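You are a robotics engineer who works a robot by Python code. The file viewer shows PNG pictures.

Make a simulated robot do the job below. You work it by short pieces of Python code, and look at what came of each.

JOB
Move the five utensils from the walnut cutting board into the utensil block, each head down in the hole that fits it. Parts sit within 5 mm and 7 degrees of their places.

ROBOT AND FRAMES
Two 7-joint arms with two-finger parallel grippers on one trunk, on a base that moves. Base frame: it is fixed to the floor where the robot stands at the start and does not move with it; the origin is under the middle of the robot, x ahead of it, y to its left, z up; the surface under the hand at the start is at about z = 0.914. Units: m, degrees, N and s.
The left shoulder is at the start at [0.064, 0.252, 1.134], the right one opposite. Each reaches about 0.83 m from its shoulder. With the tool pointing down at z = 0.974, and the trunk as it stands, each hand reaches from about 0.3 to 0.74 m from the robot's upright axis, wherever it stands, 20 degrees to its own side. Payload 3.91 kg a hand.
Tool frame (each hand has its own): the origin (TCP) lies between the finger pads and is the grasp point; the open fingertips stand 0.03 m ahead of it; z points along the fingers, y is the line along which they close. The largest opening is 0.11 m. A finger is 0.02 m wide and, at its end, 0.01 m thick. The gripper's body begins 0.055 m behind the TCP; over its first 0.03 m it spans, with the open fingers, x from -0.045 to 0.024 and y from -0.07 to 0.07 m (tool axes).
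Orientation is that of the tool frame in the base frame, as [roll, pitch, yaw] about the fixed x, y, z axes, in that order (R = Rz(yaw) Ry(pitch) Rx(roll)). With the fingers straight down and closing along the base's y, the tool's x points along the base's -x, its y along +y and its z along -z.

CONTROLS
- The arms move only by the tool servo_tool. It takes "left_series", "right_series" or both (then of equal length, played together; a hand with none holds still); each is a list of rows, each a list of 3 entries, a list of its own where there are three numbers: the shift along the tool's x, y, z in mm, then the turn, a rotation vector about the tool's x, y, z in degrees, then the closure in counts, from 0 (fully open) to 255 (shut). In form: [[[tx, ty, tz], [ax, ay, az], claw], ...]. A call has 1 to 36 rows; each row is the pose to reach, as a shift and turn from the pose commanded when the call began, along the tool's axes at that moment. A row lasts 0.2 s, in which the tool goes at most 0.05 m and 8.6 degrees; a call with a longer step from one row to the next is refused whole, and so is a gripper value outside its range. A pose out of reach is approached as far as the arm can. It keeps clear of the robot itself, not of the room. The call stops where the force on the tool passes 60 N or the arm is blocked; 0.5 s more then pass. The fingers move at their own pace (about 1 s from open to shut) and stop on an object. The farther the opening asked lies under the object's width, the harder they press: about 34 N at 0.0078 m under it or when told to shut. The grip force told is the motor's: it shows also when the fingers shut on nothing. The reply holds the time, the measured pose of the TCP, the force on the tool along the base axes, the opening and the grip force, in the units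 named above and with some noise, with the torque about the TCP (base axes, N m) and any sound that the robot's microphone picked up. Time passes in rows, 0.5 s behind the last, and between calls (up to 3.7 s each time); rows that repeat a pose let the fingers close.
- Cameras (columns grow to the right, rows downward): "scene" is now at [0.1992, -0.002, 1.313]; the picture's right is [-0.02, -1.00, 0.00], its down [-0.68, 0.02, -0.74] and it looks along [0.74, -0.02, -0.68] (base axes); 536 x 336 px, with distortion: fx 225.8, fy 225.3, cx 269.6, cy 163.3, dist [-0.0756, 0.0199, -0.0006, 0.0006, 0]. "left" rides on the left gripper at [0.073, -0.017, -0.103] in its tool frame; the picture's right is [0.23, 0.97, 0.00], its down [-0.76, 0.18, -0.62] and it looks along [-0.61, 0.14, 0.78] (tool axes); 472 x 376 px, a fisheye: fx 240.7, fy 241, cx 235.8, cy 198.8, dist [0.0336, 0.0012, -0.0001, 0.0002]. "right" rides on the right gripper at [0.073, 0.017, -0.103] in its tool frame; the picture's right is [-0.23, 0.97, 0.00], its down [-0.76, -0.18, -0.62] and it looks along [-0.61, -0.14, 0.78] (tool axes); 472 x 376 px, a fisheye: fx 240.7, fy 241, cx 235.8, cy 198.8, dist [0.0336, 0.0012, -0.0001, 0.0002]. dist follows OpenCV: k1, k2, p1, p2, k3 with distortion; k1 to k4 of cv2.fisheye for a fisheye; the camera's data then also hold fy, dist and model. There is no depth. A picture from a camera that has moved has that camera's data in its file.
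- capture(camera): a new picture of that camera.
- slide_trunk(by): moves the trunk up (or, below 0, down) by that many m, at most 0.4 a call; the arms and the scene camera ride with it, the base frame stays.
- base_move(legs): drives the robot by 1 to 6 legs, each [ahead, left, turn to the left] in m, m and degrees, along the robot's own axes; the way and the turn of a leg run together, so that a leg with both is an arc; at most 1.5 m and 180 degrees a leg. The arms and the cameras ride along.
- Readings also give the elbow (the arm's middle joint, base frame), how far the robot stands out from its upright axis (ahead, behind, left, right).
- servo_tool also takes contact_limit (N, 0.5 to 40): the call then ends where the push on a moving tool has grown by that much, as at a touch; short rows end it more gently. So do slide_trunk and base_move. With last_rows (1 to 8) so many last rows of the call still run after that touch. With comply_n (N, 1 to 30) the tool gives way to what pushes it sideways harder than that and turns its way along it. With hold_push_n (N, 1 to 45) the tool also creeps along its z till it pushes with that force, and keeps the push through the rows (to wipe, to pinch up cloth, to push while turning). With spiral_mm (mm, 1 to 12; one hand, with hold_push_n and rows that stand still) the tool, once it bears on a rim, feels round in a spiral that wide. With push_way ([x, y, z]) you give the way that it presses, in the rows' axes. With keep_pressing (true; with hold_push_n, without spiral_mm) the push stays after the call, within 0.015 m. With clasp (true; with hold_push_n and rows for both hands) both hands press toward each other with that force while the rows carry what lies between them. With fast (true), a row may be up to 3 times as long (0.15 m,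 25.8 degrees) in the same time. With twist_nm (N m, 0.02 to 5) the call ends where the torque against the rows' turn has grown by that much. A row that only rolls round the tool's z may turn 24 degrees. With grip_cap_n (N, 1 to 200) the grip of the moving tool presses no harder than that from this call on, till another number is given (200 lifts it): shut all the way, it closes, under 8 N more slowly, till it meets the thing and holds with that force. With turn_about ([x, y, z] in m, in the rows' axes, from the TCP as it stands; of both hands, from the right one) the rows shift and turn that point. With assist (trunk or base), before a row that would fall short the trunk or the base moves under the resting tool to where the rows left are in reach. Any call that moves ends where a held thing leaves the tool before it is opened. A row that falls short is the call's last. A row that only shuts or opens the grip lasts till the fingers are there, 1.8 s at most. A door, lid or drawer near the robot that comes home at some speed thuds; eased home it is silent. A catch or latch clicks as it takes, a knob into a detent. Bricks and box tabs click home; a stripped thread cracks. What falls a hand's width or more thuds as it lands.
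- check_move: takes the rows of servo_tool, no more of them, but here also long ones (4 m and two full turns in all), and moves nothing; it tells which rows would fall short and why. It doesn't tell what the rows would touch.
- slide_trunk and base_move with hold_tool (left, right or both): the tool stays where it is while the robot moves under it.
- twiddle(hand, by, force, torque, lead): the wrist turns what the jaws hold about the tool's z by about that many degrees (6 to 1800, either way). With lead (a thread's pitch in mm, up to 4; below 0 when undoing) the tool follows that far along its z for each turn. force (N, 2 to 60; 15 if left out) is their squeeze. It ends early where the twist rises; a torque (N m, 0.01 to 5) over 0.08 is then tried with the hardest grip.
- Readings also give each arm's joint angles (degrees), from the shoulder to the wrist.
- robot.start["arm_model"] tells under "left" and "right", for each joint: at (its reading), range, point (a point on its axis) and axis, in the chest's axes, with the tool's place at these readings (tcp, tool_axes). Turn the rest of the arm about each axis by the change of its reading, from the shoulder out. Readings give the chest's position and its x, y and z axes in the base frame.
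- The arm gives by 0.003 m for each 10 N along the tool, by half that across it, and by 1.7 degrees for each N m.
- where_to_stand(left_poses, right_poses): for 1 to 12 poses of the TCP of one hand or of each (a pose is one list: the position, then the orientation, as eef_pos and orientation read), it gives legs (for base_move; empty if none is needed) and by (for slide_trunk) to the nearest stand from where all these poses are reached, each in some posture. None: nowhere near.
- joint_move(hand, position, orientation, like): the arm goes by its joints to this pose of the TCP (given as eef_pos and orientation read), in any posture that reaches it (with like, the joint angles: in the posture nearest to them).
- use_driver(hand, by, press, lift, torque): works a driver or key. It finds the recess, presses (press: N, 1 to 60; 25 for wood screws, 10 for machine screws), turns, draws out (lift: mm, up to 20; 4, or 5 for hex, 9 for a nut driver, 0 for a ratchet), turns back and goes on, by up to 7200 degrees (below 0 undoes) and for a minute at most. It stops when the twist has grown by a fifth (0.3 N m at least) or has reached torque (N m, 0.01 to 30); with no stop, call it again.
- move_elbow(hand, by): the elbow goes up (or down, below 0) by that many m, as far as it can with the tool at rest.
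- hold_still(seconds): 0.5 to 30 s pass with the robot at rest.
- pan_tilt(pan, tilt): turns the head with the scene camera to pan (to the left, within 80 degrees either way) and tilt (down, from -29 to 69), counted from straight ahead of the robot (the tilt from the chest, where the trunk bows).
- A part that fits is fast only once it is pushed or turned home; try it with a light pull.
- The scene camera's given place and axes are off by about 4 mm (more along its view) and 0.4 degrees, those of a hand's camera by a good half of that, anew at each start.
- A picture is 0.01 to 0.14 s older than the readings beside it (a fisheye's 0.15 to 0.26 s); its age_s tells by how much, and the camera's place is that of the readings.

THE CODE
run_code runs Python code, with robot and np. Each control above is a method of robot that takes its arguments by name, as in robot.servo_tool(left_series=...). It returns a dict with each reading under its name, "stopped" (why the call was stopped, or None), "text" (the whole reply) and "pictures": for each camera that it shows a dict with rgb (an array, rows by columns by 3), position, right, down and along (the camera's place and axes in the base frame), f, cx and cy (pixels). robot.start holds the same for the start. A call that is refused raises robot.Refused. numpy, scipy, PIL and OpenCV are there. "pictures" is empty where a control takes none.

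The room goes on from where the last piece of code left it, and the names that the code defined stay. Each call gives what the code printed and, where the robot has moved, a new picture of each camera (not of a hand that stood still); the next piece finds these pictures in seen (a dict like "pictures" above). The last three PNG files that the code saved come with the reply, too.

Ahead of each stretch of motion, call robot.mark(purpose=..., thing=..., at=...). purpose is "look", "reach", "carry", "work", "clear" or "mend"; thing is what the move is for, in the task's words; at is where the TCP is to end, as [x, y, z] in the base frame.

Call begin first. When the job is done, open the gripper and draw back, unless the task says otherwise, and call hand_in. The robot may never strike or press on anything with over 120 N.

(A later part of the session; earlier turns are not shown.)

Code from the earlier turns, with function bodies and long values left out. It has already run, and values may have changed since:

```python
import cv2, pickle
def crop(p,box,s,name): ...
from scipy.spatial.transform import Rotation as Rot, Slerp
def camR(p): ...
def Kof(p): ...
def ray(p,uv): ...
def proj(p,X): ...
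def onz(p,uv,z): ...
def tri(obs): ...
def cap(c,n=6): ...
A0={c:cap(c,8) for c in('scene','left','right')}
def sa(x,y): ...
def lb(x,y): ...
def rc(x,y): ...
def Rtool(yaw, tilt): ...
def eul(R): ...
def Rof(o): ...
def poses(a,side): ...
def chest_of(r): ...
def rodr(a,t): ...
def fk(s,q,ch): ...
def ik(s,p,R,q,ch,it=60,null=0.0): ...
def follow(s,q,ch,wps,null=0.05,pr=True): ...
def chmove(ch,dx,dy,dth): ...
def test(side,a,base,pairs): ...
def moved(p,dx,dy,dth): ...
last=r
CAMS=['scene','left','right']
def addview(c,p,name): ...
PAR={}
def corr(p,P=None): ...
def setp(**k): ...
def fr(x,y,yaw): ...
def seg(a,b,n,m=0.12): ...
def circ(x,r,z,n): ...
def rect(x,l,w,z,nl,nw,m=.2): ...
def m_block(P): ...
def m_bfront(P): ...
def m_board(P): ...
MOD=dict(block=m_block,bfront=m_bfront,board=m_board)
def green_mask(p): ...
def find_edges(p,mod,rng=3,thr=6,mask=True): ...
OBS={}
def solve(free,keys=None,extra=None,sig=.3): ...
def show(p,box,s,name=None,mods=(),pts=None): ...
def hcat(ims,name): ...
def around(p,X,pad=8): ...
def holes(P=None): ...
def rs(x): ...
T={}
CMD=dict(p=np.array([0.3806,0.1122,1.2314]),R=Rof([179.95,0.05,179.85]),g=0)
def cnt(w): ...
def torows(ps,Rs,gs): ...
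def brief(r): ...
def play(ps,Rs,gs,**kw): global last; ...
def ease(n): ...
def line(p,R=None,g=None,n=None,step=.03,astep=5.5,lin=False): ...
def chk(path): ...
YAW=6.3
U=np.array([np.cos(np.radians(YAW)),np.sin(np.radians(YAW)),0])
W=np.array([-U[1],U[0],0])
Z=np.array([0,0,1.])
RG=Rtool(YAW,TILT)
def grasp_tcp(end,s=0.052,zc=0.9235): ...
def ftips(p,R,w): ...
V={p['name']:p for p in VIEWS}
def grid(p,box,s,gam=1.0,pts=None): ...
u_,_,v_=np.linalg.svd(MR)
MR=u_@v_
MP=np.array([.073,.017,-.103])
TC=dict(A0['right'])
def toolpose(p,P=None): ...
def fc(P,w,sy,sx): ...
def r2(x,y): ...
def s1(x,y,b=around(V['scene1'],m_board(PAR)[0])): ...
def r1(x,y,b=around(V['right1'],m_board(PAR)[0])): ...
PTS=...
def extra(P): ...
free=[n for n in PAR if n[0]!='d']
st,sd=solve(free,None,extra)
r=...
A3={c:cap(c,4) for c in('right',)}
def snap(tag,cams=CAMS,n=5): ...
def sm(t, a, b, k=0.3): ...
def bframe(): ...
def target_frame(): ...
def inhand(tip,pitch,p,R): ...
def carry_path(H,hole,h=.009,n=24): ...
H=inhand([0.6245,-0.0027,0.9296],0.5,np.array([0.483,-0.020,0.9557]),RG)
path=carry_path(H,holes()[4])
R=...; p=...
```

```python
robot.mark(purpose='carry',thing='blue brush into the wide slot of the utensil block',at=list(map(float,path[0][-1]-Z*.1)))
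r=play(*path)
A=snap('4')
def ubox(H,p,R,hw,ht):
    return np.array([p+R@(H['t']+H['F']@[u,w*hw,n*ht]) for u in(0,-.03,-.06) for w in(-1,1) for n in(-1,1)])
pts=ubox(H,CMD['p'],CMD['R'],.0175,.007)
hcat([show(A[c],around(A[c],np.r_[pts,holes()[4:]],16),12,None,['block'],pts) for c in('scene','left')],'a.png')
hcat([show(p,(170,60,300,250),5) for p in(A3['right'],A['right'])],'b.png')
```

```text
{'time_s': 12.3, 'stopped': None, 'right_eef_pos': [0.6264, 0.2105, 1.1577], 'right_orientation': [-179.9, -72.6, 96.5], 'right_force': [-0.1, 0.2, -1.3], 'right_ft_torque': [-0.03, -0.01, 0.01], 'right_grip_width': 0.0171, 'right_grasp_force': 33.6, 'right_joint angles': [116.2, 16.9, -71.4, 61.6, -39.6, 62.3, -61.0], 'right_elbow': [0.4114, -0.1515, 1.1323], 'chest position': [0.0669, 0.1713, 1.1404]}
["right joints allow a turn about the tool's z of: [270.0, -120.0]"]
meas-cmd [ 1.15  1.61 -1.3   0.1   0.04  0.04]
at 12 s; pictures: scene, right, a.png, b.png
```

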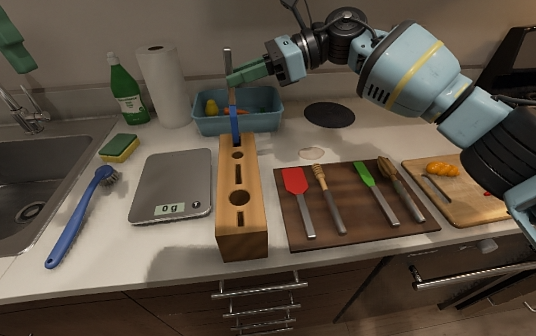

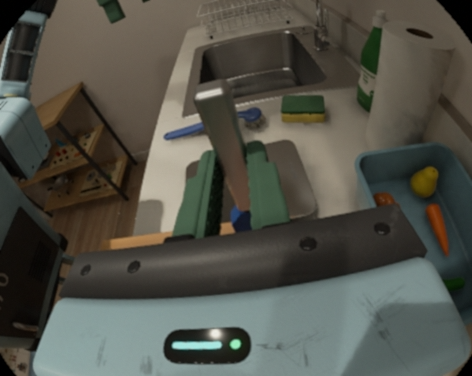

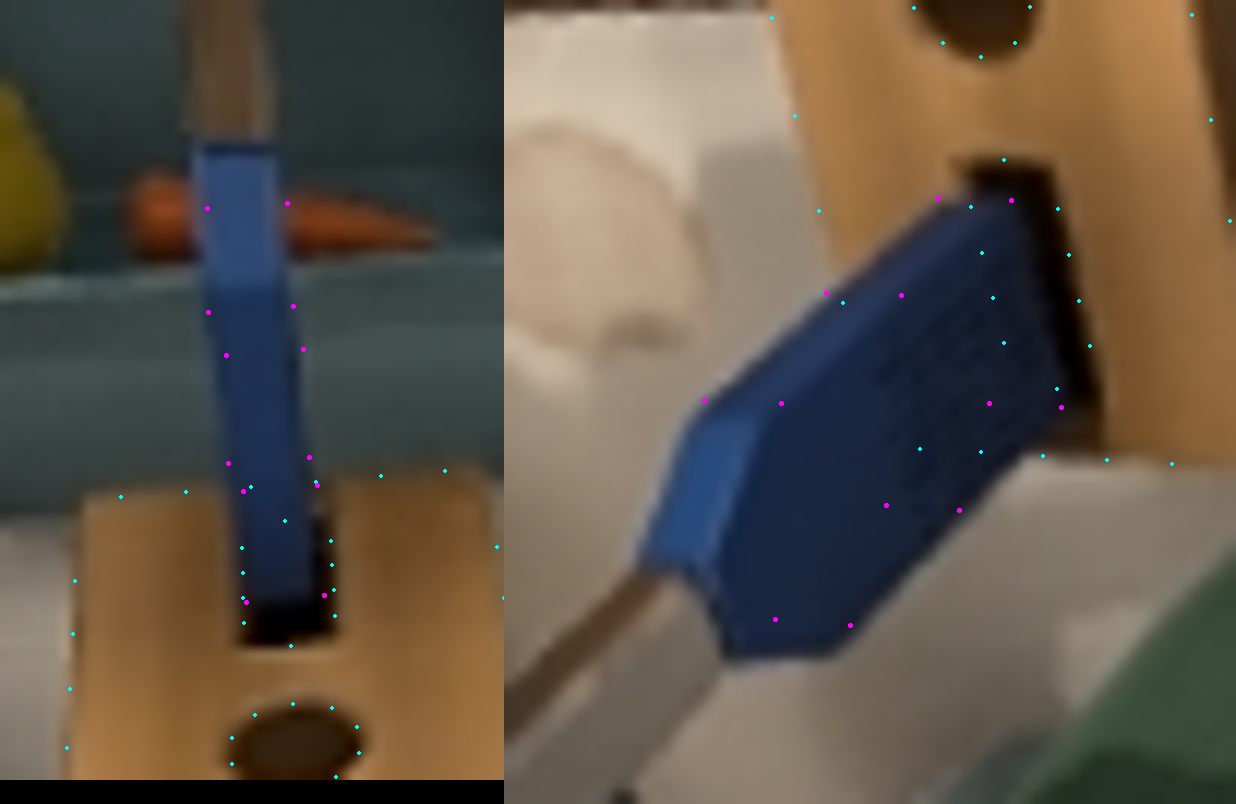

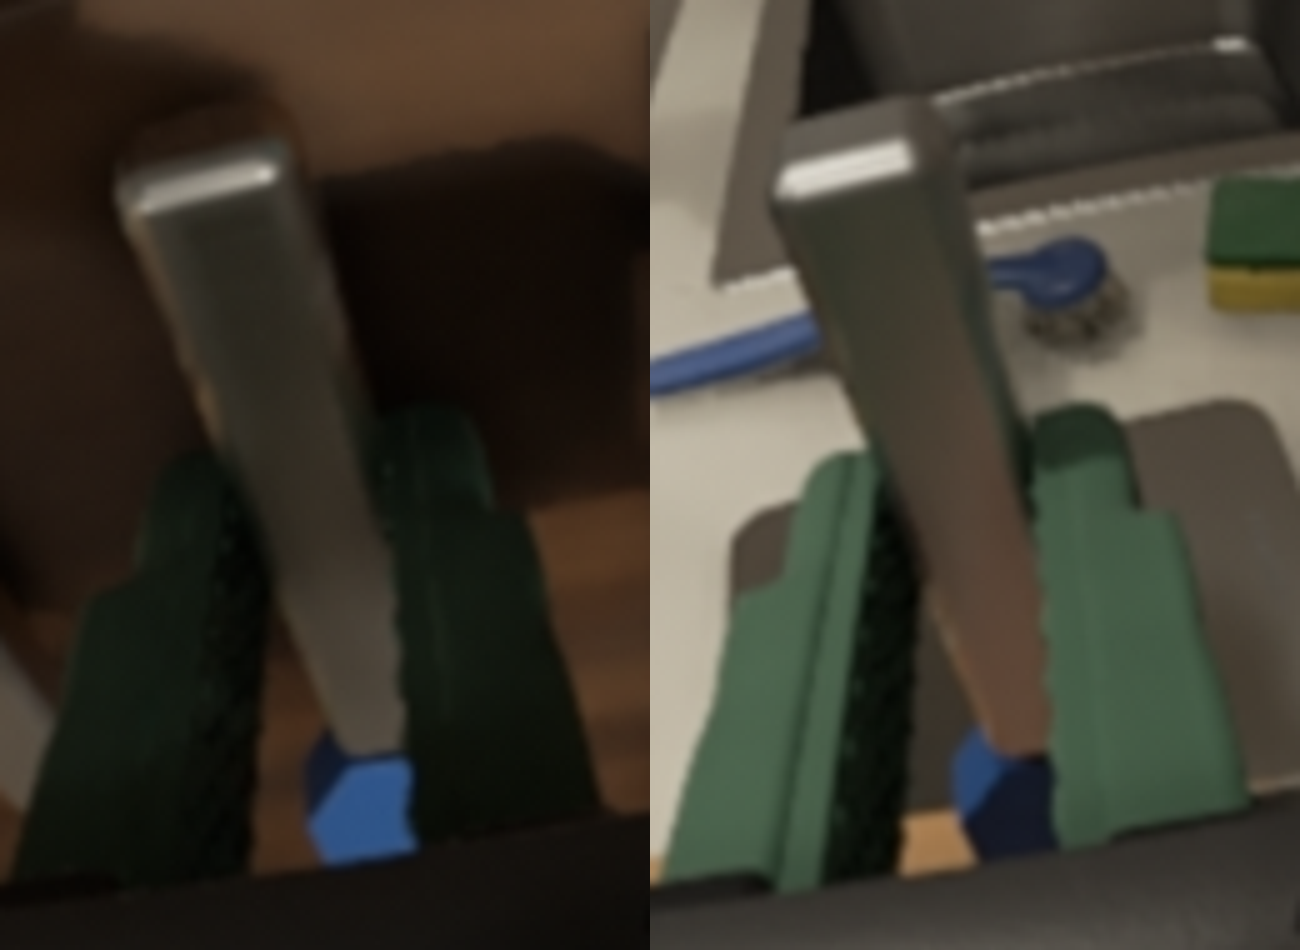

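```python
def flat_edges(P,k):
    hw,ht,Ls,Lh=P[k+'_hw'],P[k+'_ht'],P[k+'_Ls'],P[k+'_Lh'];hn=.009;E=[];N=[]
    def add(e,n1,n2):
        E.append(e);N.extend([np.r_[n1,n2]]*len(e[0]))
    for w in(-1,1):
        for n in(-1,1):
            add(seg((-.004,w*hw,n*ht),(-Ls,w*hw,n*ht),8,.08),(0,w,0),(0,0,n))
            add(seg((-Ls,w*hw,n*ht),(-Lh,w*hn,n*ht),3,.25),(-(hw-hn),w*(Lh-Ls),0),(0,0,n))
        add(seg((0,w*(hw-.001),-ht),(0,w*(hw-.001),ht),1),(1,0,0),(0,w,0))
    for n in(-1,1):add(seg((0,-hw+.003,n*ht),(0,hw-.003,n*ht),5,.1),(1,0,0),(0,0,n))
    return np.vstack([e[0] for e in E]),np.vstack([e[1] for e in E]),np.array(N)
POSE0={}
def upose(P,tag):
    t,F=POSE0[tag];x=np.array([P[f'u_{tag}_{i}'] for i in range(6)]);return t+F@x[:3],F@cv2.Rodrigues(x[3:])[0]
def newpose(tag,t,F,sp=.005,sr=(1,1.5,1.5)):
    POSE0[tag]=(np.array(t,float),np.array(F))
    for i in range(6):setp(**{f'u_{tag}_{i}':(0.,sp if i<3 else np.radians(sr[i-3]))})
def mk_flat(tag,k):
    def f(P):
        t,F=upose(P,tag);a,b,_=flat_edges(P,k);return t+a@F.T,t+b@F.T
    MOD[tag]=f
def flat_obs(p,tag,k,rng,zmin=-9):
    e=find_edges(p,tag,rng,thr=4);t,F=upose(PAR,tag);a,b,N=flat_edges(PAR,k);c=F.T@(corr(p)['position']-t)-a
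    sil=((c*N[:,:3]).sum(1)*(c*N[:,3:]).sum(1)<0)&((t+a@F.T)[:,2]>zmin)
    OBS[(p['name'],tag)]=e[sil[e[:,0].astype(int)]]
FL=np.array([U,W,Z]).T
for k,hw,ht,z in(('blue',.018,.007,.9296),('red',.025,.003,.931),('green',.0125,.003,.929)):
    setp(**{k+'_hw':(hw,.003),k+'_ht':(ht,.002),k+'_Ls':(.067,.01),k+'_Lh':(.0855,.001)})
    newpose(k+'L',np.r_[T[k+'_tip'][:2],z],FL,sr=(.3,1.5,1.5));mk_flat(k+'L',k)
    vs=['scene0','scene1','left0','right1']+(['right0'] if k!='red' else [])+(['right2'] if k!='green' else [])
    for rng in(2,1.2):
        for v in vs:flat_obs(V[v],k+'L',k,rng)
        st,sd=solve([n for n in PAR if n.startswith((k+'_','u_'+k+'L'))],[(v,k+'L') for v in vs])
    t,F=upose(PAR,k+'L');print(k,st,{n:round(PAR[n]*1e3,1) for n in PAR if n.startswith(k+'_')},t,np.round(eul(F),2))
def report(tag,hi):
    t,F=upose(PAR,tag);a,b=bframe();d=t-holes()[hi];rv=Rot.from_matrix(F@target_frame().T).as_rotvec(degrees=True)
    print('tip-hole along,left,up mm',np.round([d@a*1e3,d@b*1e3,d[2]*1e3],2),'rot about along,left,up',np.round([rv@a,rv@b,rv[2]],2));return t,F
def fit_views(vs):
    for rng in(1.5,1.):
        for v in vs:OBS[(v,'block')]=find_edges(V[v],'block',rng)
        st,sd=solve([f'v_{v}_{i}' for v in vs for i in range(6)],[(v,'block') for v in vs])
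    print(st)
def fit_flat(tag,k,hi,H,off=(0,0,0),rngs=(2.5,1.5,1.)):
    vs=['scene'+tag,'left'+tag];fit_views(vs);m=k+tag
    newpose(m,CMD['p']+CMD['R']@H['t']+off,CMD['R']@H['F'],sp=.003,sr=(.6,1,.6));mk_flat(m,k)
    for rng in rngs:
        for v in vs:flat_obs(V[v],m,k,rng,PAR['bz']+.001)
        st,sd=solve([f'u_{m}_{i}' for i in range(6)],[(v,m) for v in vs])
    print(st,np.round(list(sd.values()),4));t,F=report(m,hi)
    hcat([show(V[v],around(V[v],np.r_[MOD[m](PAR)[0],holes()[hi:hi+1]],14),11,None,['block',m]) for v in vs],'a.png');return t,F
t,F=fit_flat('4','blue',4,H,(0,.002,-.001))
```

```text
blue {('scene0', 'blueL'): (27, 0.28), ('scene1', 'blueL'): (27, 0.12), ('left0', 'blueL'): (28, 0.15), ('right1', 'blueL'): (23, 0.29), ('right0', 'blueL'): (23, 0.34), ('right2', 'blueL'): (27, 0.17)} {'blue_hw': np.float64(19.1), 'blue_ht': np.float64(5.8), 'blue_Ls': np.float64(65.6), 'blue_Lh': np.float64(83.8)} [ 0.6252 -0.0029  0.9305] [-0.13  0.19  6.23]
red {('scene0', 'redL'): (28, 0.2), ('scene1', 'redL'): (28, 0.2), ('left0', 'redL'): (27, 0.17), ('right1', 'redL'): (28, 0.23), ('right2', 'redL'): (27, 0.21)} {'red_hw': np.float64(25.6), 'red_ht': np.float64(0.3), 'red_Ls': np.float64(65.7), 'red_Lh': np.float64(83.0)} [0.611  0.1107 0.9333] [0.31 0.23 6.51]
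green {('scene0', 'greenL'): (28, 0.2), ('scene1', 'greenL'): (28, 0.17), ('left0', 'greenL'): (22, 0.09), ('right1', 'greenL'): (28, 0.24), ('right0', 'greenL'): (27, 0.16)} {'green_hw': np.float64(13.1), 'green_ht': np.float64(-0.2), 'green_Ls': np.float64(71.6), 'green_Lh': np.float64(85.7)} [ 0.6362 -0.0584  0.9326] [-0.    0.43  6.21]
{('scene4', 'block'): (93, 0.29), ('left4', 'block'): (93, 0.29)}
{('scene4', 'blue4'): (19, 0.16), ('left4', 'blue4'): (28, 0.16)} [0.0004 0.0003 0.0002 0.0071 0.0044 0.0059]
tip-hole along,left,up mm [-0.23  1.25  7.7 ] rot about along,left,up [ 0.39 -0.28 -1.1 ]
at 12 s; pictures: a.png
```

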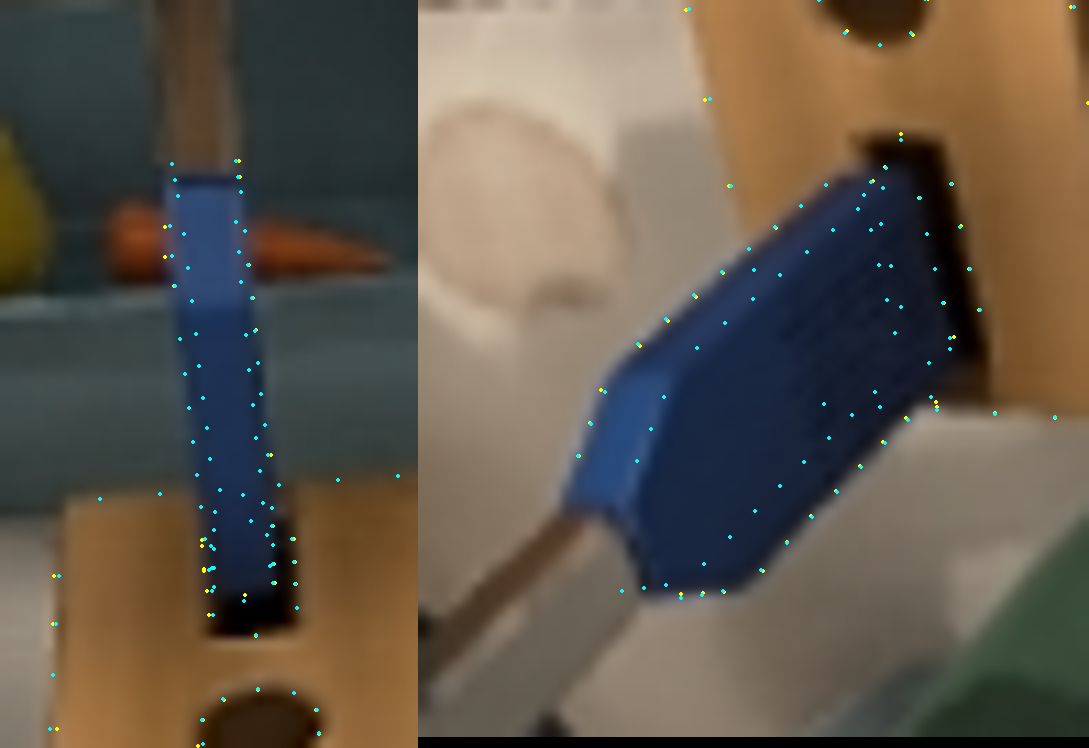

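```python
setp(blue_ht=(.0068,.0002));PAR['u_blue4_2']-=.0007;PAR['blue_hw']=.0184
vsL=['scene0','scene1','left0','right1','right0','right2'];vs=['scene4','left4']
# drop block edge points hidden by the brush
def drop_hidden(v,m,pad=2):
    u=proj(corr(V[v]),MOD[m](PAR)[0] if MOD[m].__code__.co_argcount==1 else MOD[m](PAR,corr(V[v])['position'])[0]);hull=cv2.convexHull(u.astype(np.float32));e=OBS[(v,'block')]
    OBS[(v,'block')]=e[[cv2.pointPolygonTest(hull,(float(x),float(y)),True)<-pad for x,y in e[:,1:3]]]
for v in vs:drop_hidden(v,'blue4')
solve([f'v_{v}_{i}' for v in vs for i in range(6)],[(v,'block') for v in vs])
for rng in(1.5,1.2):
    for v in vs:flat_obs(V[v],'blue4','blue',rng,PAR['bz']+.001)
    st,sd=solve([n for n in PAR if n.startswith(('blue_','u_blueL','u_blue4'))],[(v,'blueL') for v in vsL]+[(v,'blue4') for v in vs])
print(st,{n:round(PAR[n]*1e3,1) for n in PAR if n.startswith('blue_')});t,F=report('blue4',4)
hcat([show(V[v],around(V[v],np.r_[MOD['blue4'](PAR)[0],holes()[4:]],10),14,None,['block','blue4']) for v in vs],'a.png')
for v in('scene4','left4','scene1','left1','left0','scene0'):
    e=OBS[(v,'block')];X=m_block(PAR)[0][e[:,0].astype(int)];Y=onz(corr(V[v]),e[:,1:3],PAR['bz']);a,b=bframe()
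    print(v,[(int(i),round((y-x)@a*1e3,1),round((y-x)@b*1e3,1)) for i,x,y in zip(e[:,0],X,Y) if i in(44,49,56,63,68,73)].__repr__().replace('np.float64',''))
```

```text
{('scene0', 'blueL'): (27, 0.19), ('scene1', 'blueL'): (27, 0.15), ('left0', 'blueL'): (28, 0.18), ('right1', 'blueL'): (23, 0.27), ('right0', 'blueL'): (23, 0.46), ('right2', 'blueL'): (27, 0.23), ('scene4', 'blue4'): (18, 0.06), ('left4', 'blue4'): (28, 0.28)} {'blue_hw': np.float64(18.9), 'blue_ht': np.float64(6.4), 'blue_Ls': np.float64(65.3), 'blue_Lh': np.float64(83.1)}
tip-hole along,left,up mm [-0.44  1.47  8.4 ] rot about along,left,up [ 0.3  -0.24 -0.69]
scene4 [(44, (-0.4), (-0.0)), (49, (0.3), (-0.0)), (56, (0.9), (0.1)), (63, (0.3), (0.0)), (73, (-0.3), (0.1))]
left4 [(44, (1.0), (0.1)), (49, (0.5), (0.1)), (56, (0.7), (-0.1)), (63, (-0.2), (0.0)), (73, (-1.1), (0.3))]
scene1 [(44, (-0.2), (0.1)), (49, (0.6), (0.1)), (56, (-0.3), (0.0)), (63, (0.1), (0.1)), (68, (-0.8), (-0.0)), (73, (0.2), (0.0))]
left1 [(44, (0.1), (0.0)), (49, (0.4), (0.1)), (56, (-0.1), (-0.0)), (63, (-0.5), (0.0)), (68, (0.3), (-0.1)), (73, (-0.8), (0.1))]
left0 [(44, (1.9), (0.0)), (49, (-0.6), (0.0)), (56, (0.5), (-0.0)), (63, (-0.0), (0.0)), (68, (0.1), (0.0)), (73, (-0.4), (0.0))]
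scene0 [(44, (-0.3), (-0.2)), (49, (-0.1), (-0.1)), (56, (-0.7), (-0.2)), (63, (-0.0), (-0.0)), (73, (0.3), (0.1))]
at 12 s; pictures: a.png
```

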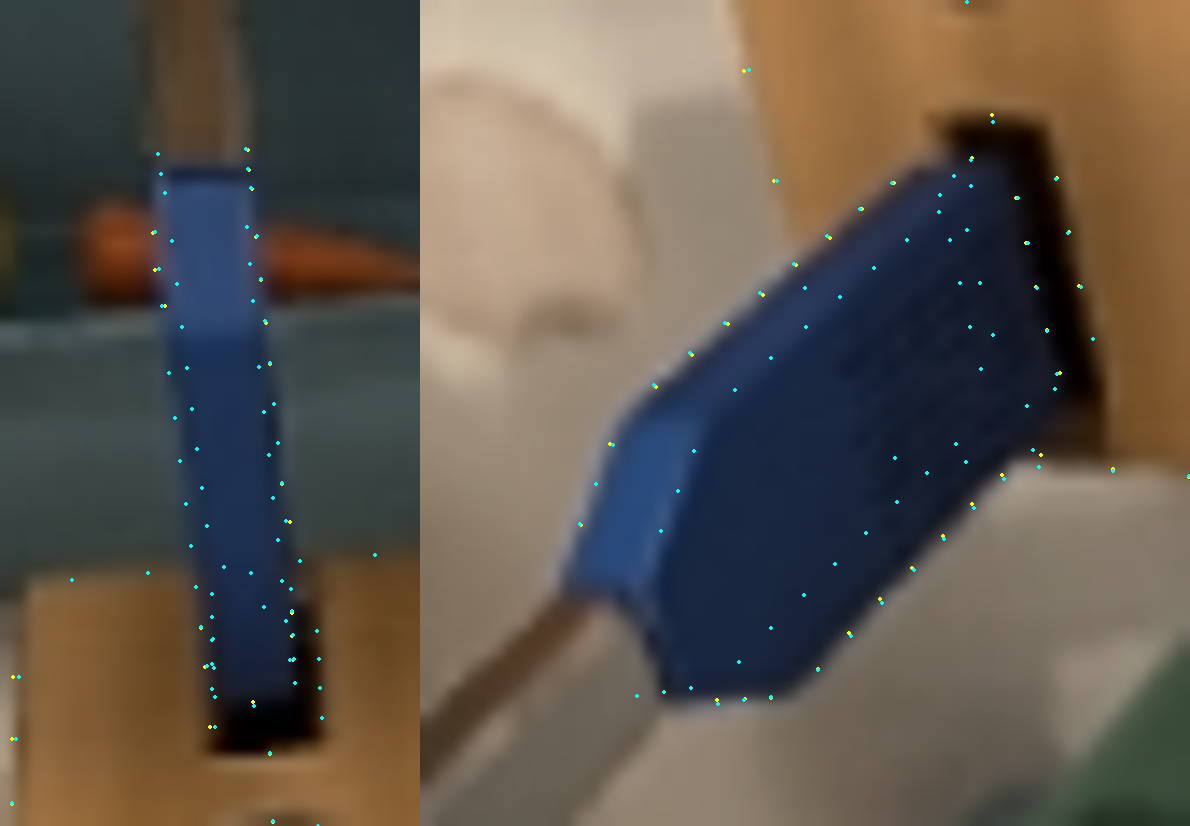

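```python
def insert_path(H,da,db,rv,h,depth=.096,slow=.082):
    a,b=bframe();R=Rot.from_rotvec(rv[0]*a+rv[1]*b+rv[2]*Z,degrees=True).as_matrix()@CMD['R']
    tip=CMD['p']+CMD['R']@H['t']+(a*da+b*db)*1e-3;zs=[];z=h-.002
    while z>-depth:
        zs.append(z);z-=.002 if(-.004<z<.005 or z<-slow) else(.0035 if(z>-.008 or z<-slow+.005) else .005)
    zs.append(-depth)
    return [tip+Z*(z-h)-R@H['t'] for z in zs],[R]*len(zs),[255]*len(zs)
hov=dict(CMD);hovm=last['right_eef_pos']
path=insert_path(H,.2,-1.4,(-.25,.1,.4),.0084);print(len(path[0]),path[0][-1])
r=play(*path,contact_limit=4)
print('went down',hovm[2]-r['right_eef_pos'][2])
A=snap('5',n=3)
hcat([show(A['scene'],(200,70,290,180),7),show(A['left'],(10,100,120,210),7)],'a.png')
```

```text
29 [0.626  0.2082 1.0547]
{'time_s': 13.8, 'stopped': 'stopped in row 6 (right hand): the held thing left the tool; the commanded pose is now the measured one', 'right_eef_pos': [0.6255, 0.2107, 1.1457], 'right_orientation': [-179.7, -72.1, 96.6], 'right_force': [-0.6, 0.0, 0.1], 'right_ft_torque': [0.03, 0.0, 0.02], 'right_grip_width': 0.0001, 'right_grasp_force': 25.6, 'right_joint angles': [115.3, 17.2, -71.7, 62.3, -40.1, 62.1, -61.5], 'right_elbow': [0.4108, -0.1503, 1.1323], 'chest position': [0.0669, 0.1712, 1.1404]}
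["right joints allow a turn about the tool's z of: [270.0, -120.0]", 'stopped in row 6 (right hand): the held thing left the tool; the commanded pose is now the measured one']
went down 0.01200000000000001
at 14 s; pictures: scene, right, a.png
```

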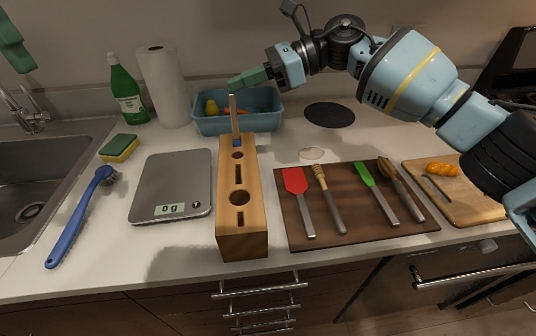

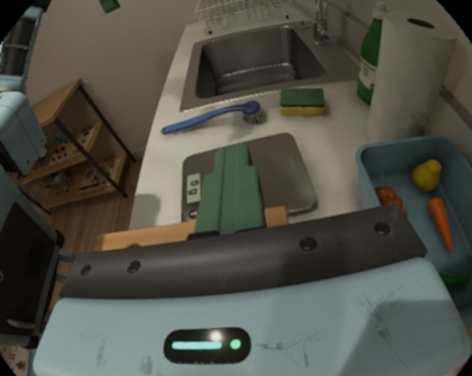

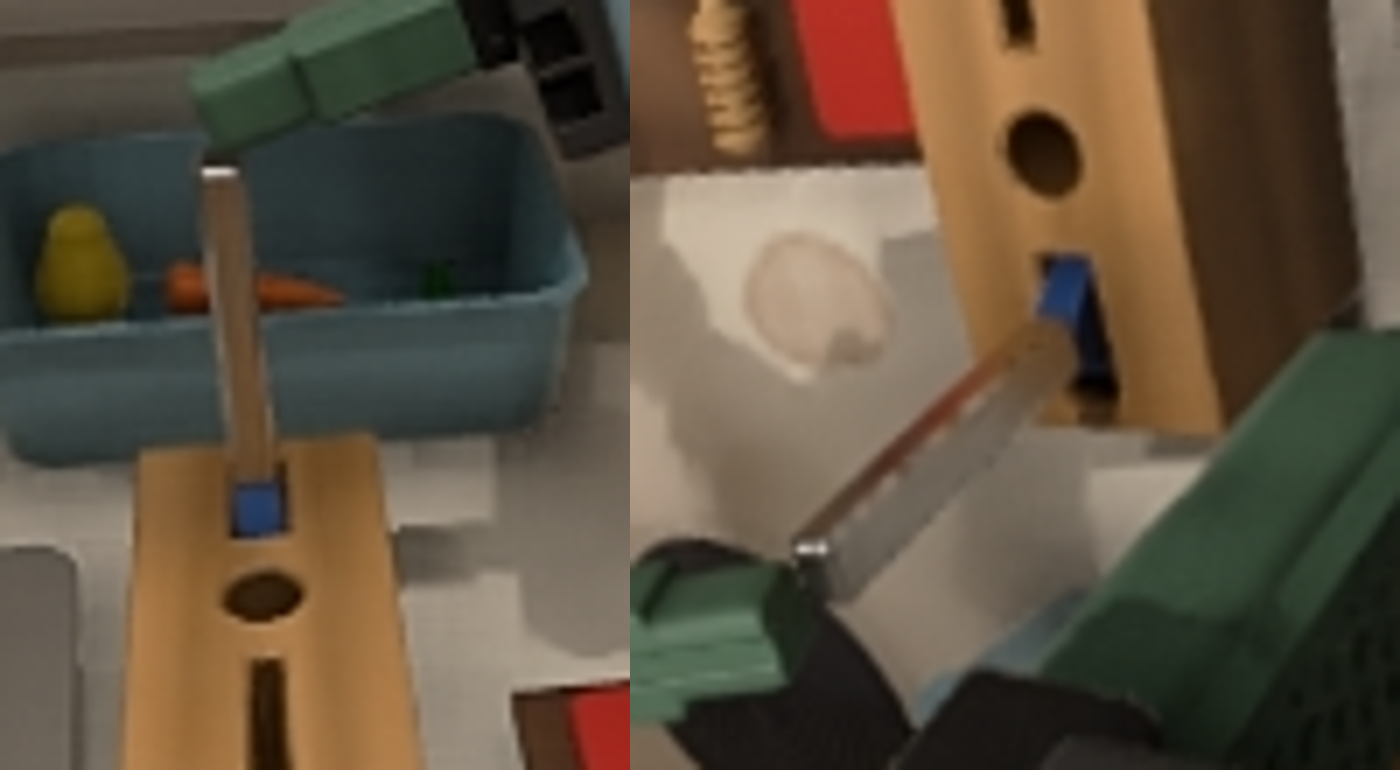

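```python
fit_views(['scene5','left5'])
S,L=corr(V['scene5']),corr(V['left5'])
f1=lambda x,y:((x+.5)/7-.5+200,(y+.5)/7-.5+70);f2=lambda x,y:((x-630+.5)/7-.5+10,(y+.5)/7-.5+100)
a,b=bframe()
for n,o in dict(top=[(S,f1(218,174)),(L,f2(811,548))],neck=[(S,f1(256,484)),(L,f2(1056,317))]).items():
    X,e=tri(o);d=X-holes()[4];print(n,X,e,np.round([d@a*1e3,d@b*1e3,d[2]*1e3],1))
h=holes()[1];ims=[]
for dep in(.06,.07,.08,.09):
    tt=np.linspace(0,6.28,40);pts=h+np.c_[.0177*np.cos(tt),.0177*np.sin(tt),-dep+0*tt]
    ims.append(grid(V['left0'],(140,58,178,94),10,.6,pts))
hcat(ims,'a.png')
hcat([grid(V['scene4'],(210,38,280,120),10,.8),grid(V['left4'],(0,150,70,232),10,.7)],'b.png')
hcat([grid(V['right3'],(180,70,290,240),6,.5),grid(V['right4'],(180,70,290,240),6,.8)],'c.png')
```

```text
{('scene5', 'block'): (94, 0.3), ('left5', 'block'): (96, 0.3)}
top [0.6148 0.2357 1.1223] [array([-0. ,  0.1]), array([-0.1,  0.1])] [ -7.3   0.5 114.6]
neck [0.6152 0.2357 1.018 ] [array([-0.2,  0.3]), array([-0.3,  0.3])] [-6.9  0.5 10.3]
at 14 s; pictures: a.png, b.png, c.png
```

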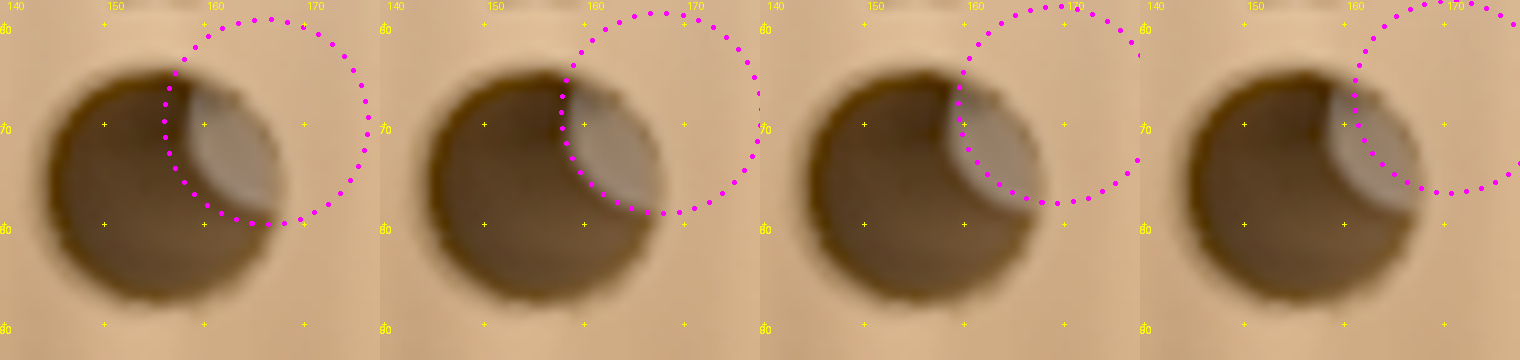

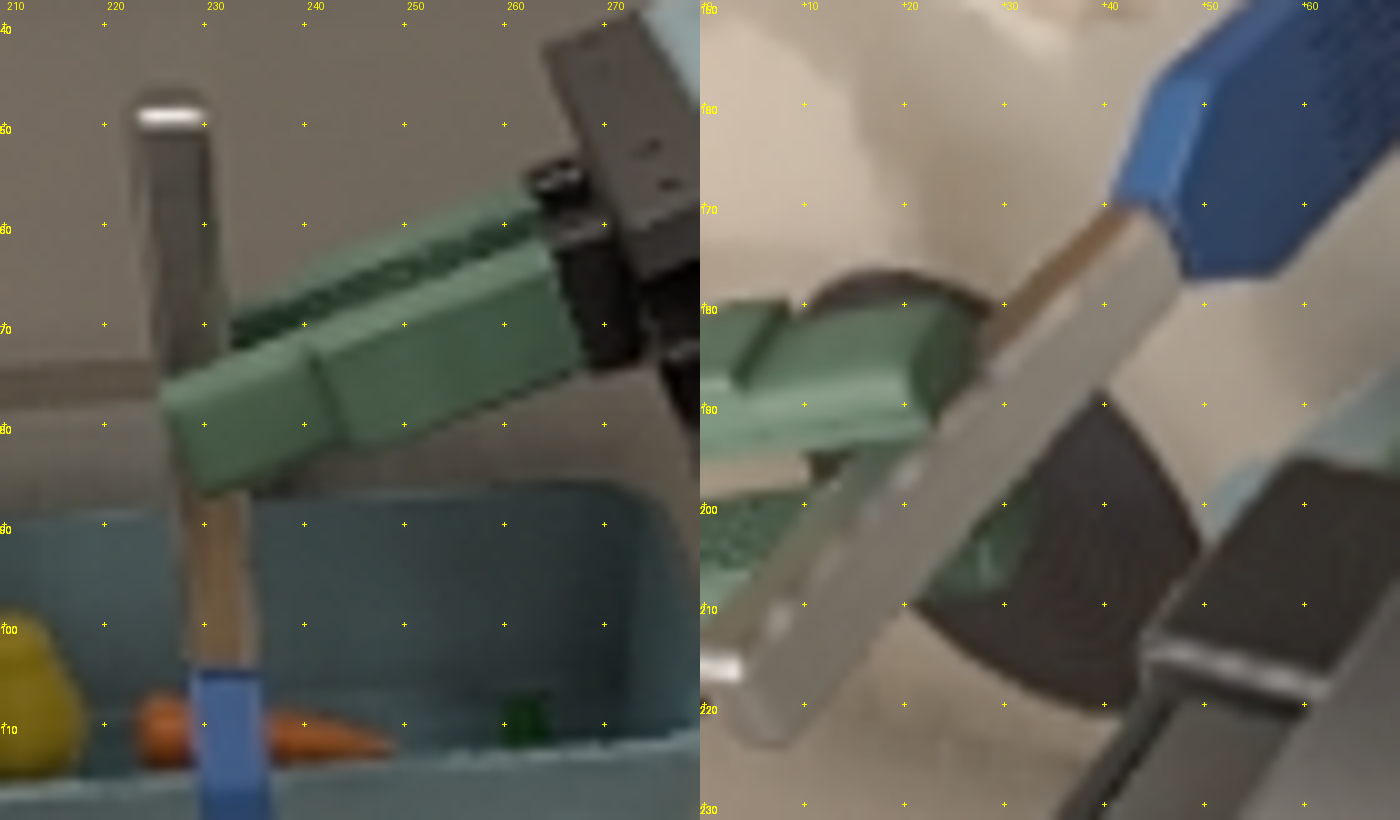

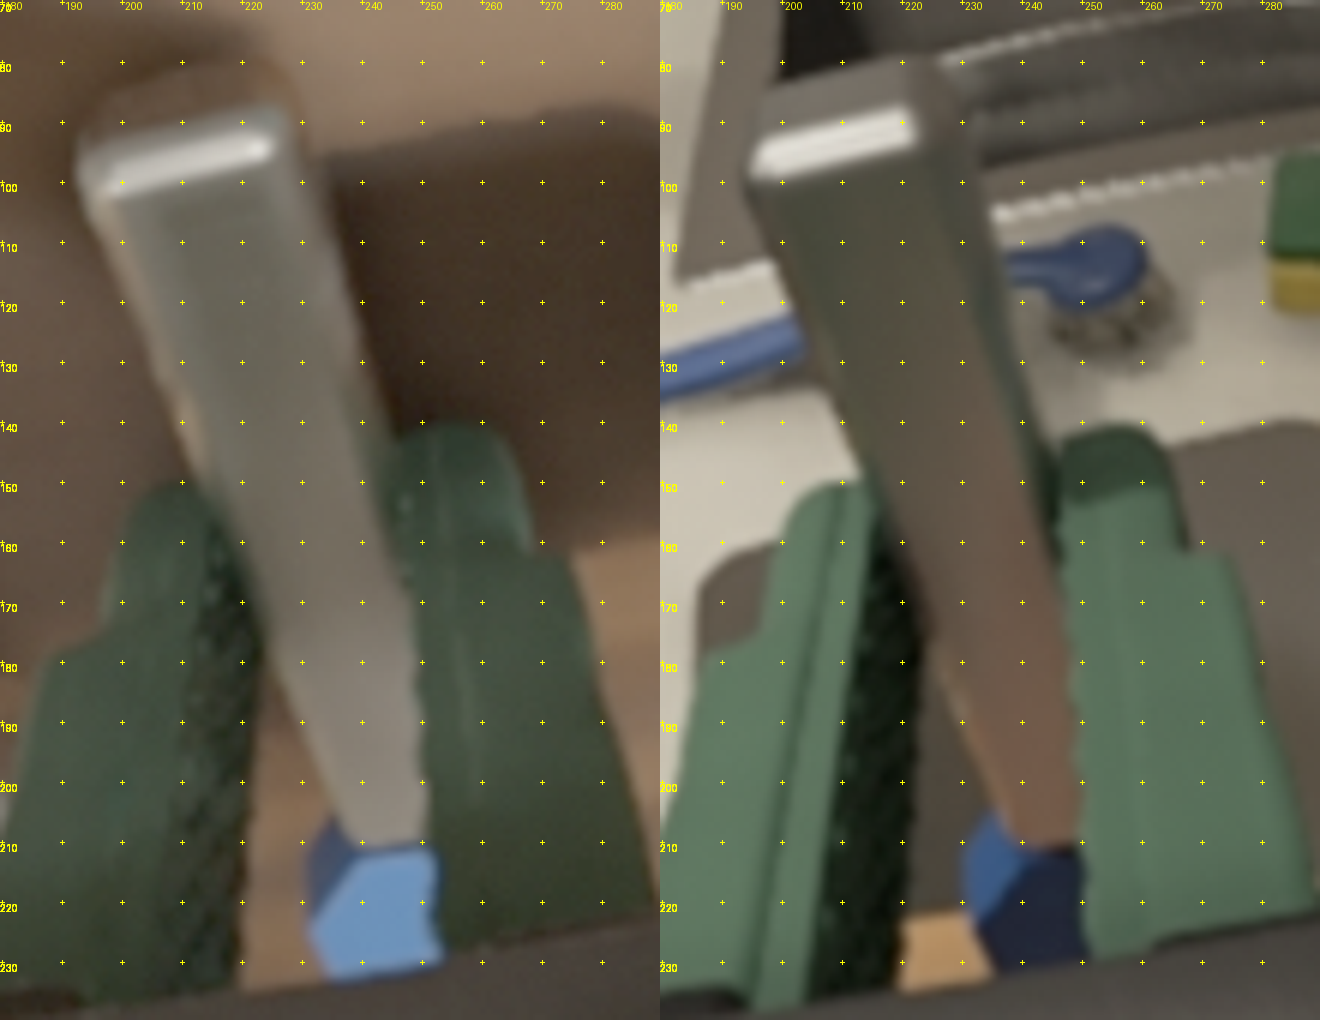

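```python
for n in('dip_end','dip_neck','dip_tip','rea_end','rea_neck','rea_tip'):T[n]=T[n]+[.001,.0006,.0006]
TILT=6;RG=Rtool(YAW,TILT)
STAND=[4]
def hand_pts(w):
    o=[[x,s*(w/2+y),z] for s in(-1,1) for x in(-.011,.011) for y,z in((0,.03),(.011,.03),(.011,.015),(.017,.005),(0,0),(.018,-.025))]
    o+=[[x,y,z] for x in(-.045,-.01,.024) for y in np.linspace(-.07,.07,8) for z in(-.055,-.085,-.11)]
    return np.array(o)
def clearance(path,H=None,hw=0):
    a,b=bframe();out=[]
    for p,R,g in zip(*path):
        X=p+hand_pts(max(.11*(1-g/255),.017))@R.T
        if H is not None:X=np.r_[X,[p+R@(H['t']+H['F']@[u,s*(hw if u>-.08 else .009),0]) for u in np.linspace(0,-.187,12) for s in(-1,1)]]
        d=X-[PAR['bx'],PAR['by'],PAR['bz']];q=np.c_[np.abs(d@a)-PAR['bl'],np.abs(d@b)-PAR['bw'],d[:,2]];cb=np.linalg.norm(np.maximum(q,0),axis=1).min();cu=1
        for i in STAND:
            d=X-holes()[i];cu=min(cu,np.hypot(np.maximum(np.hypot(d[:,0],d[:,1])-.009,0),np.maximum(d[:,2]-.116,0)).min())
        out.append((int(cb*1e3),int(cu*1e3)))
    print('clear(block,standing)',out)
def return_path(p1,R1,n=20,g=cnt(.04),up=.008):
    p0,R0=CMD['p'],CMD['R'];t=np.arange(1,n+1)/n;a,b=bframe();d=p1-p0
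    Rs=Slerp([0,1],Rot.from_matrix([R0,R1]))(sm(t,.06,.96,.18)).as_matrix()
    ps=p0+np.outer(sm(t,.18,.85),a)*(d@a)+np.outer(sm(t,0,.7),b)*(d@b)+np.outer(sm(t,0,.25,.5)*up+sm(t,.35,1)*(d[2]-up),Z)
    return list(ps),list(Rs),list(CMD['g']+(g-CMD['g'])*sm(t,.25,.5,.01))
OFFG=np.array([-.0005,-.0015,0])
pg=grasp_tcp(T['dip_end'],.055,.925)+OFFG;print(pg)
path=return_path(pg+Z*.02,RG);clearance(path);chk(path)
```

```text
[0.4827 0.035  0.9559]
clear(block,standing) [(118, 2), (120, 5), (122, 13), (121, 25), (120, 40), (122, 51), (127, 66), (132, 82), (133, 100), (130, 120), (126, 142), (118, 151), (112, 154), (108, 154), (106, 154), (104, 155), (89, 156), (80, 157), (77, 158), (76, 158)]
every row is in reach
at 14 s; pictures: scene
```

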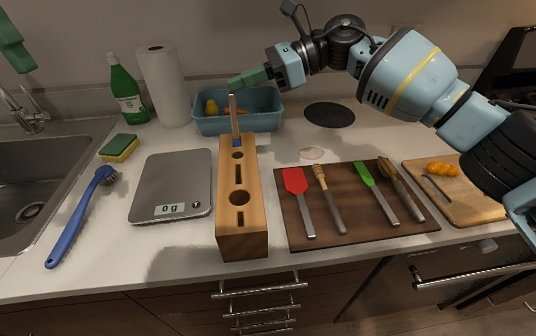

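```python
robot.mark(purpose='reach',thing='honey dipper',at=list(map(float,pg)))
r=play(*path)
A=snap('6',('scene','right'),3)
pts=np.r_[np.array(list(T.values())),ftips(CMD['p'],CMD['R'],r['right_grip_width']+.002)]
show(A['scene'],(260,120,440,260),7,'a.png',[],pts);grid(A['right'],(60,0,420,260),4,.6,pts).save('b.png')
print(toolpose(A['right'])[0]-CMD['p'])
```

```text
{'time_s': 18.4, 'stopped': None, 'right_eef_pos': [0.4827, 0.0343, 0.9759], 'right_orientation': [179.8, 6.0, -173.9], 'right_force': [0.1, 0.6, 1.0], 'right_ft_torque': [-0.03, 0.03, 0.0], 'right_grip_width': 0.0399, 'right_grasp_force': 0.2, 'right_joint angles': [121.6, 37.6, -89.3, 114.5, -91.1, 89.6, -109.2], 'right_elbow': [0.366, -0.259, 1.1567], 'chest position': [0.0669, 0.1712, 1.1403]}
["right joints allow a turn about the tool's z of: [280.0, -60.0]"]
meas-cmd [-0.   -0.66  0.02  0.2   0.02 -0.18]
[ 0.0006 -0.001   0.002 ]
at 18 s; pictures: scene, right, a.png, b.png
```

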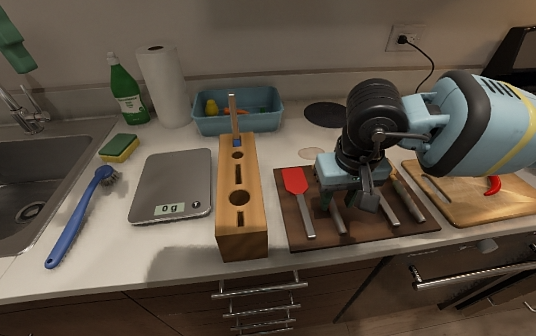

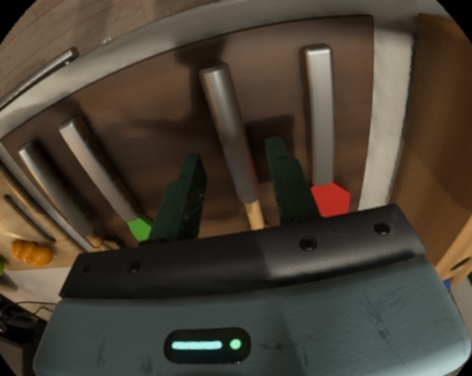

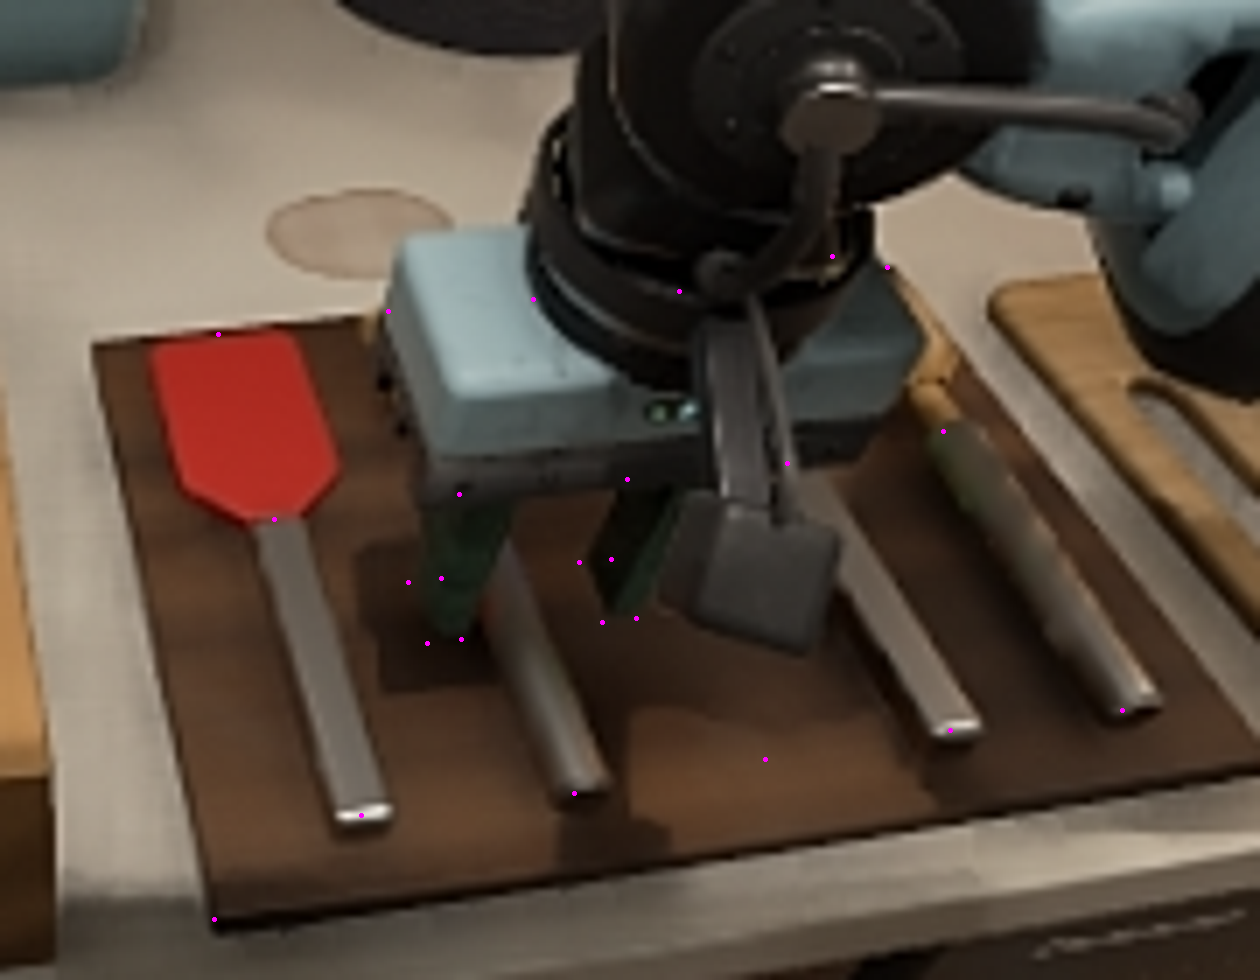

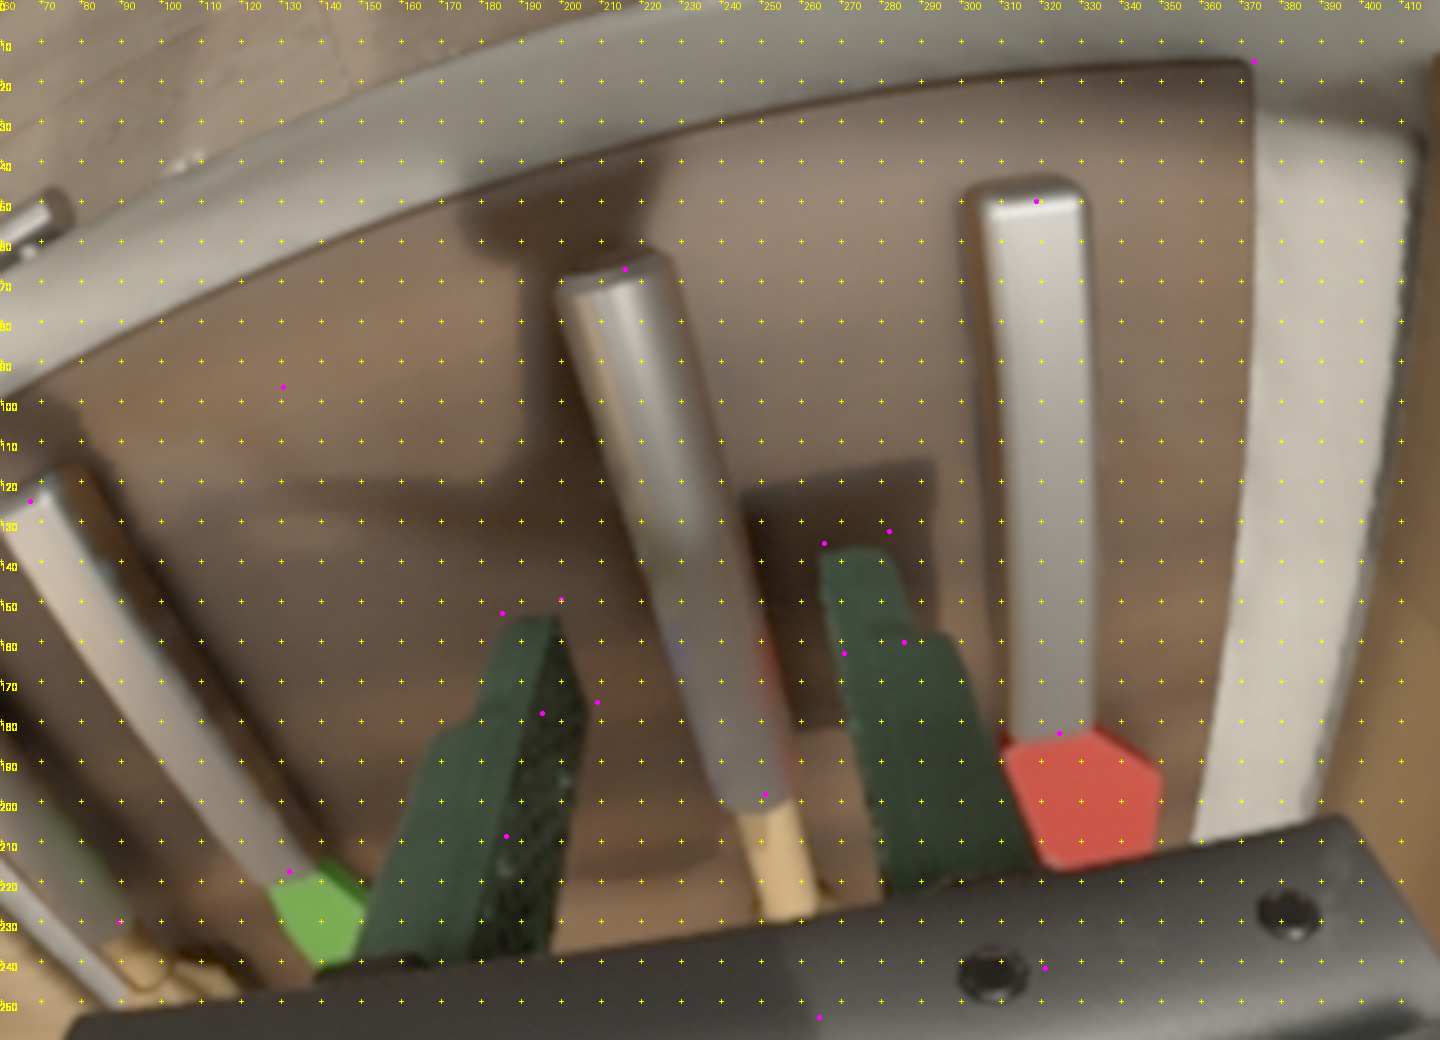

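```python
def toolcam():
    q=corr(TC);o=dict(q);o['position']=CMD['p']+CMD['R']@q['position']
    for k in('right','down','along'):o[k]=CMD['R']@q[k]
    return o
X=(onz(toolcam(),[(214.3,68),(232.3,130),(249.7,200)],.933)-CMD['p'])@CMD['R'];print(X)
dy=float(X[:,1].mean())
r=play(*line(CMD['p']+W*dy-Z*.0203,n=4),contact_limit=6)
if not r['stopped']:r=play([CMD['p']],[CMD['R']],[255],grip_cap_n=22)
A=snap('7',('right',),3);grid(A['right'],(170,50,300,240),6,.5).save('a.png')
```

```text
[[ 0.0564  0.0014  0.0372]
 [ 0.0149  0.0019  0.0416]
 [-0.0496  0.001   0.0483]]
{'time_s': 19.7, 'stopped': None, 'right_eef_pos': [0.4833, 0.0354, 0.9565], 'right_orientation': [179.8, 6.0, -173.9], 'right_force': [0.7, 0.1, -0.1], 'right_ft_torque': [0.0, 0.0, 0.0], 'right_grip_width': 0.0399, 'right_grasp_force': 0.0, 'right_joint angles': [119.5, 37.3, -90.5, 114.8, -93.6, 88.0, -108.6], 'right_elbow': [0.3687, -0.2601, 1.1456], 'chest position': [0.0669, 0.1712, 1.1403]}
["right joints allow a turn about the tool's z of: [280.0, -60.0]"]
meas-cmd [ 0.76 -1.01  0.92  0.2   0.02 -0.18]
{'time_s': 21.4, 'stopped': None, 'right_eef_pos': [0.4833, 0.0355, 0.9565], 'right_orientation': [179.8, 6.0, -173.9], 'right_force': [-0.1, 0.7, -0.5], 'right_ft_torque': [0.05, -0.01, 0.0], 'right_grip_width': 0.0168, 'right_grasp_force': 19.6, 'right_joint angles': [119.5, 37.3, -90.5, 114.8, -93.6, 88.0, -108.6], 'right_elbow': [0.3687, -0.2601, 1.1456], 'chest position': [0.0669, 0.1713, 1.1403]}
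['right_mean force: [-0.03, -0.01, -0.09]', "right joints allow a turn about the tool's z of: [280.0, -60.0]"]
meas-cmd [ 0.76 -0.91  0.92  0.2   0.02 -0.18]
at 21 s; pictures: scene, right, a.png
```

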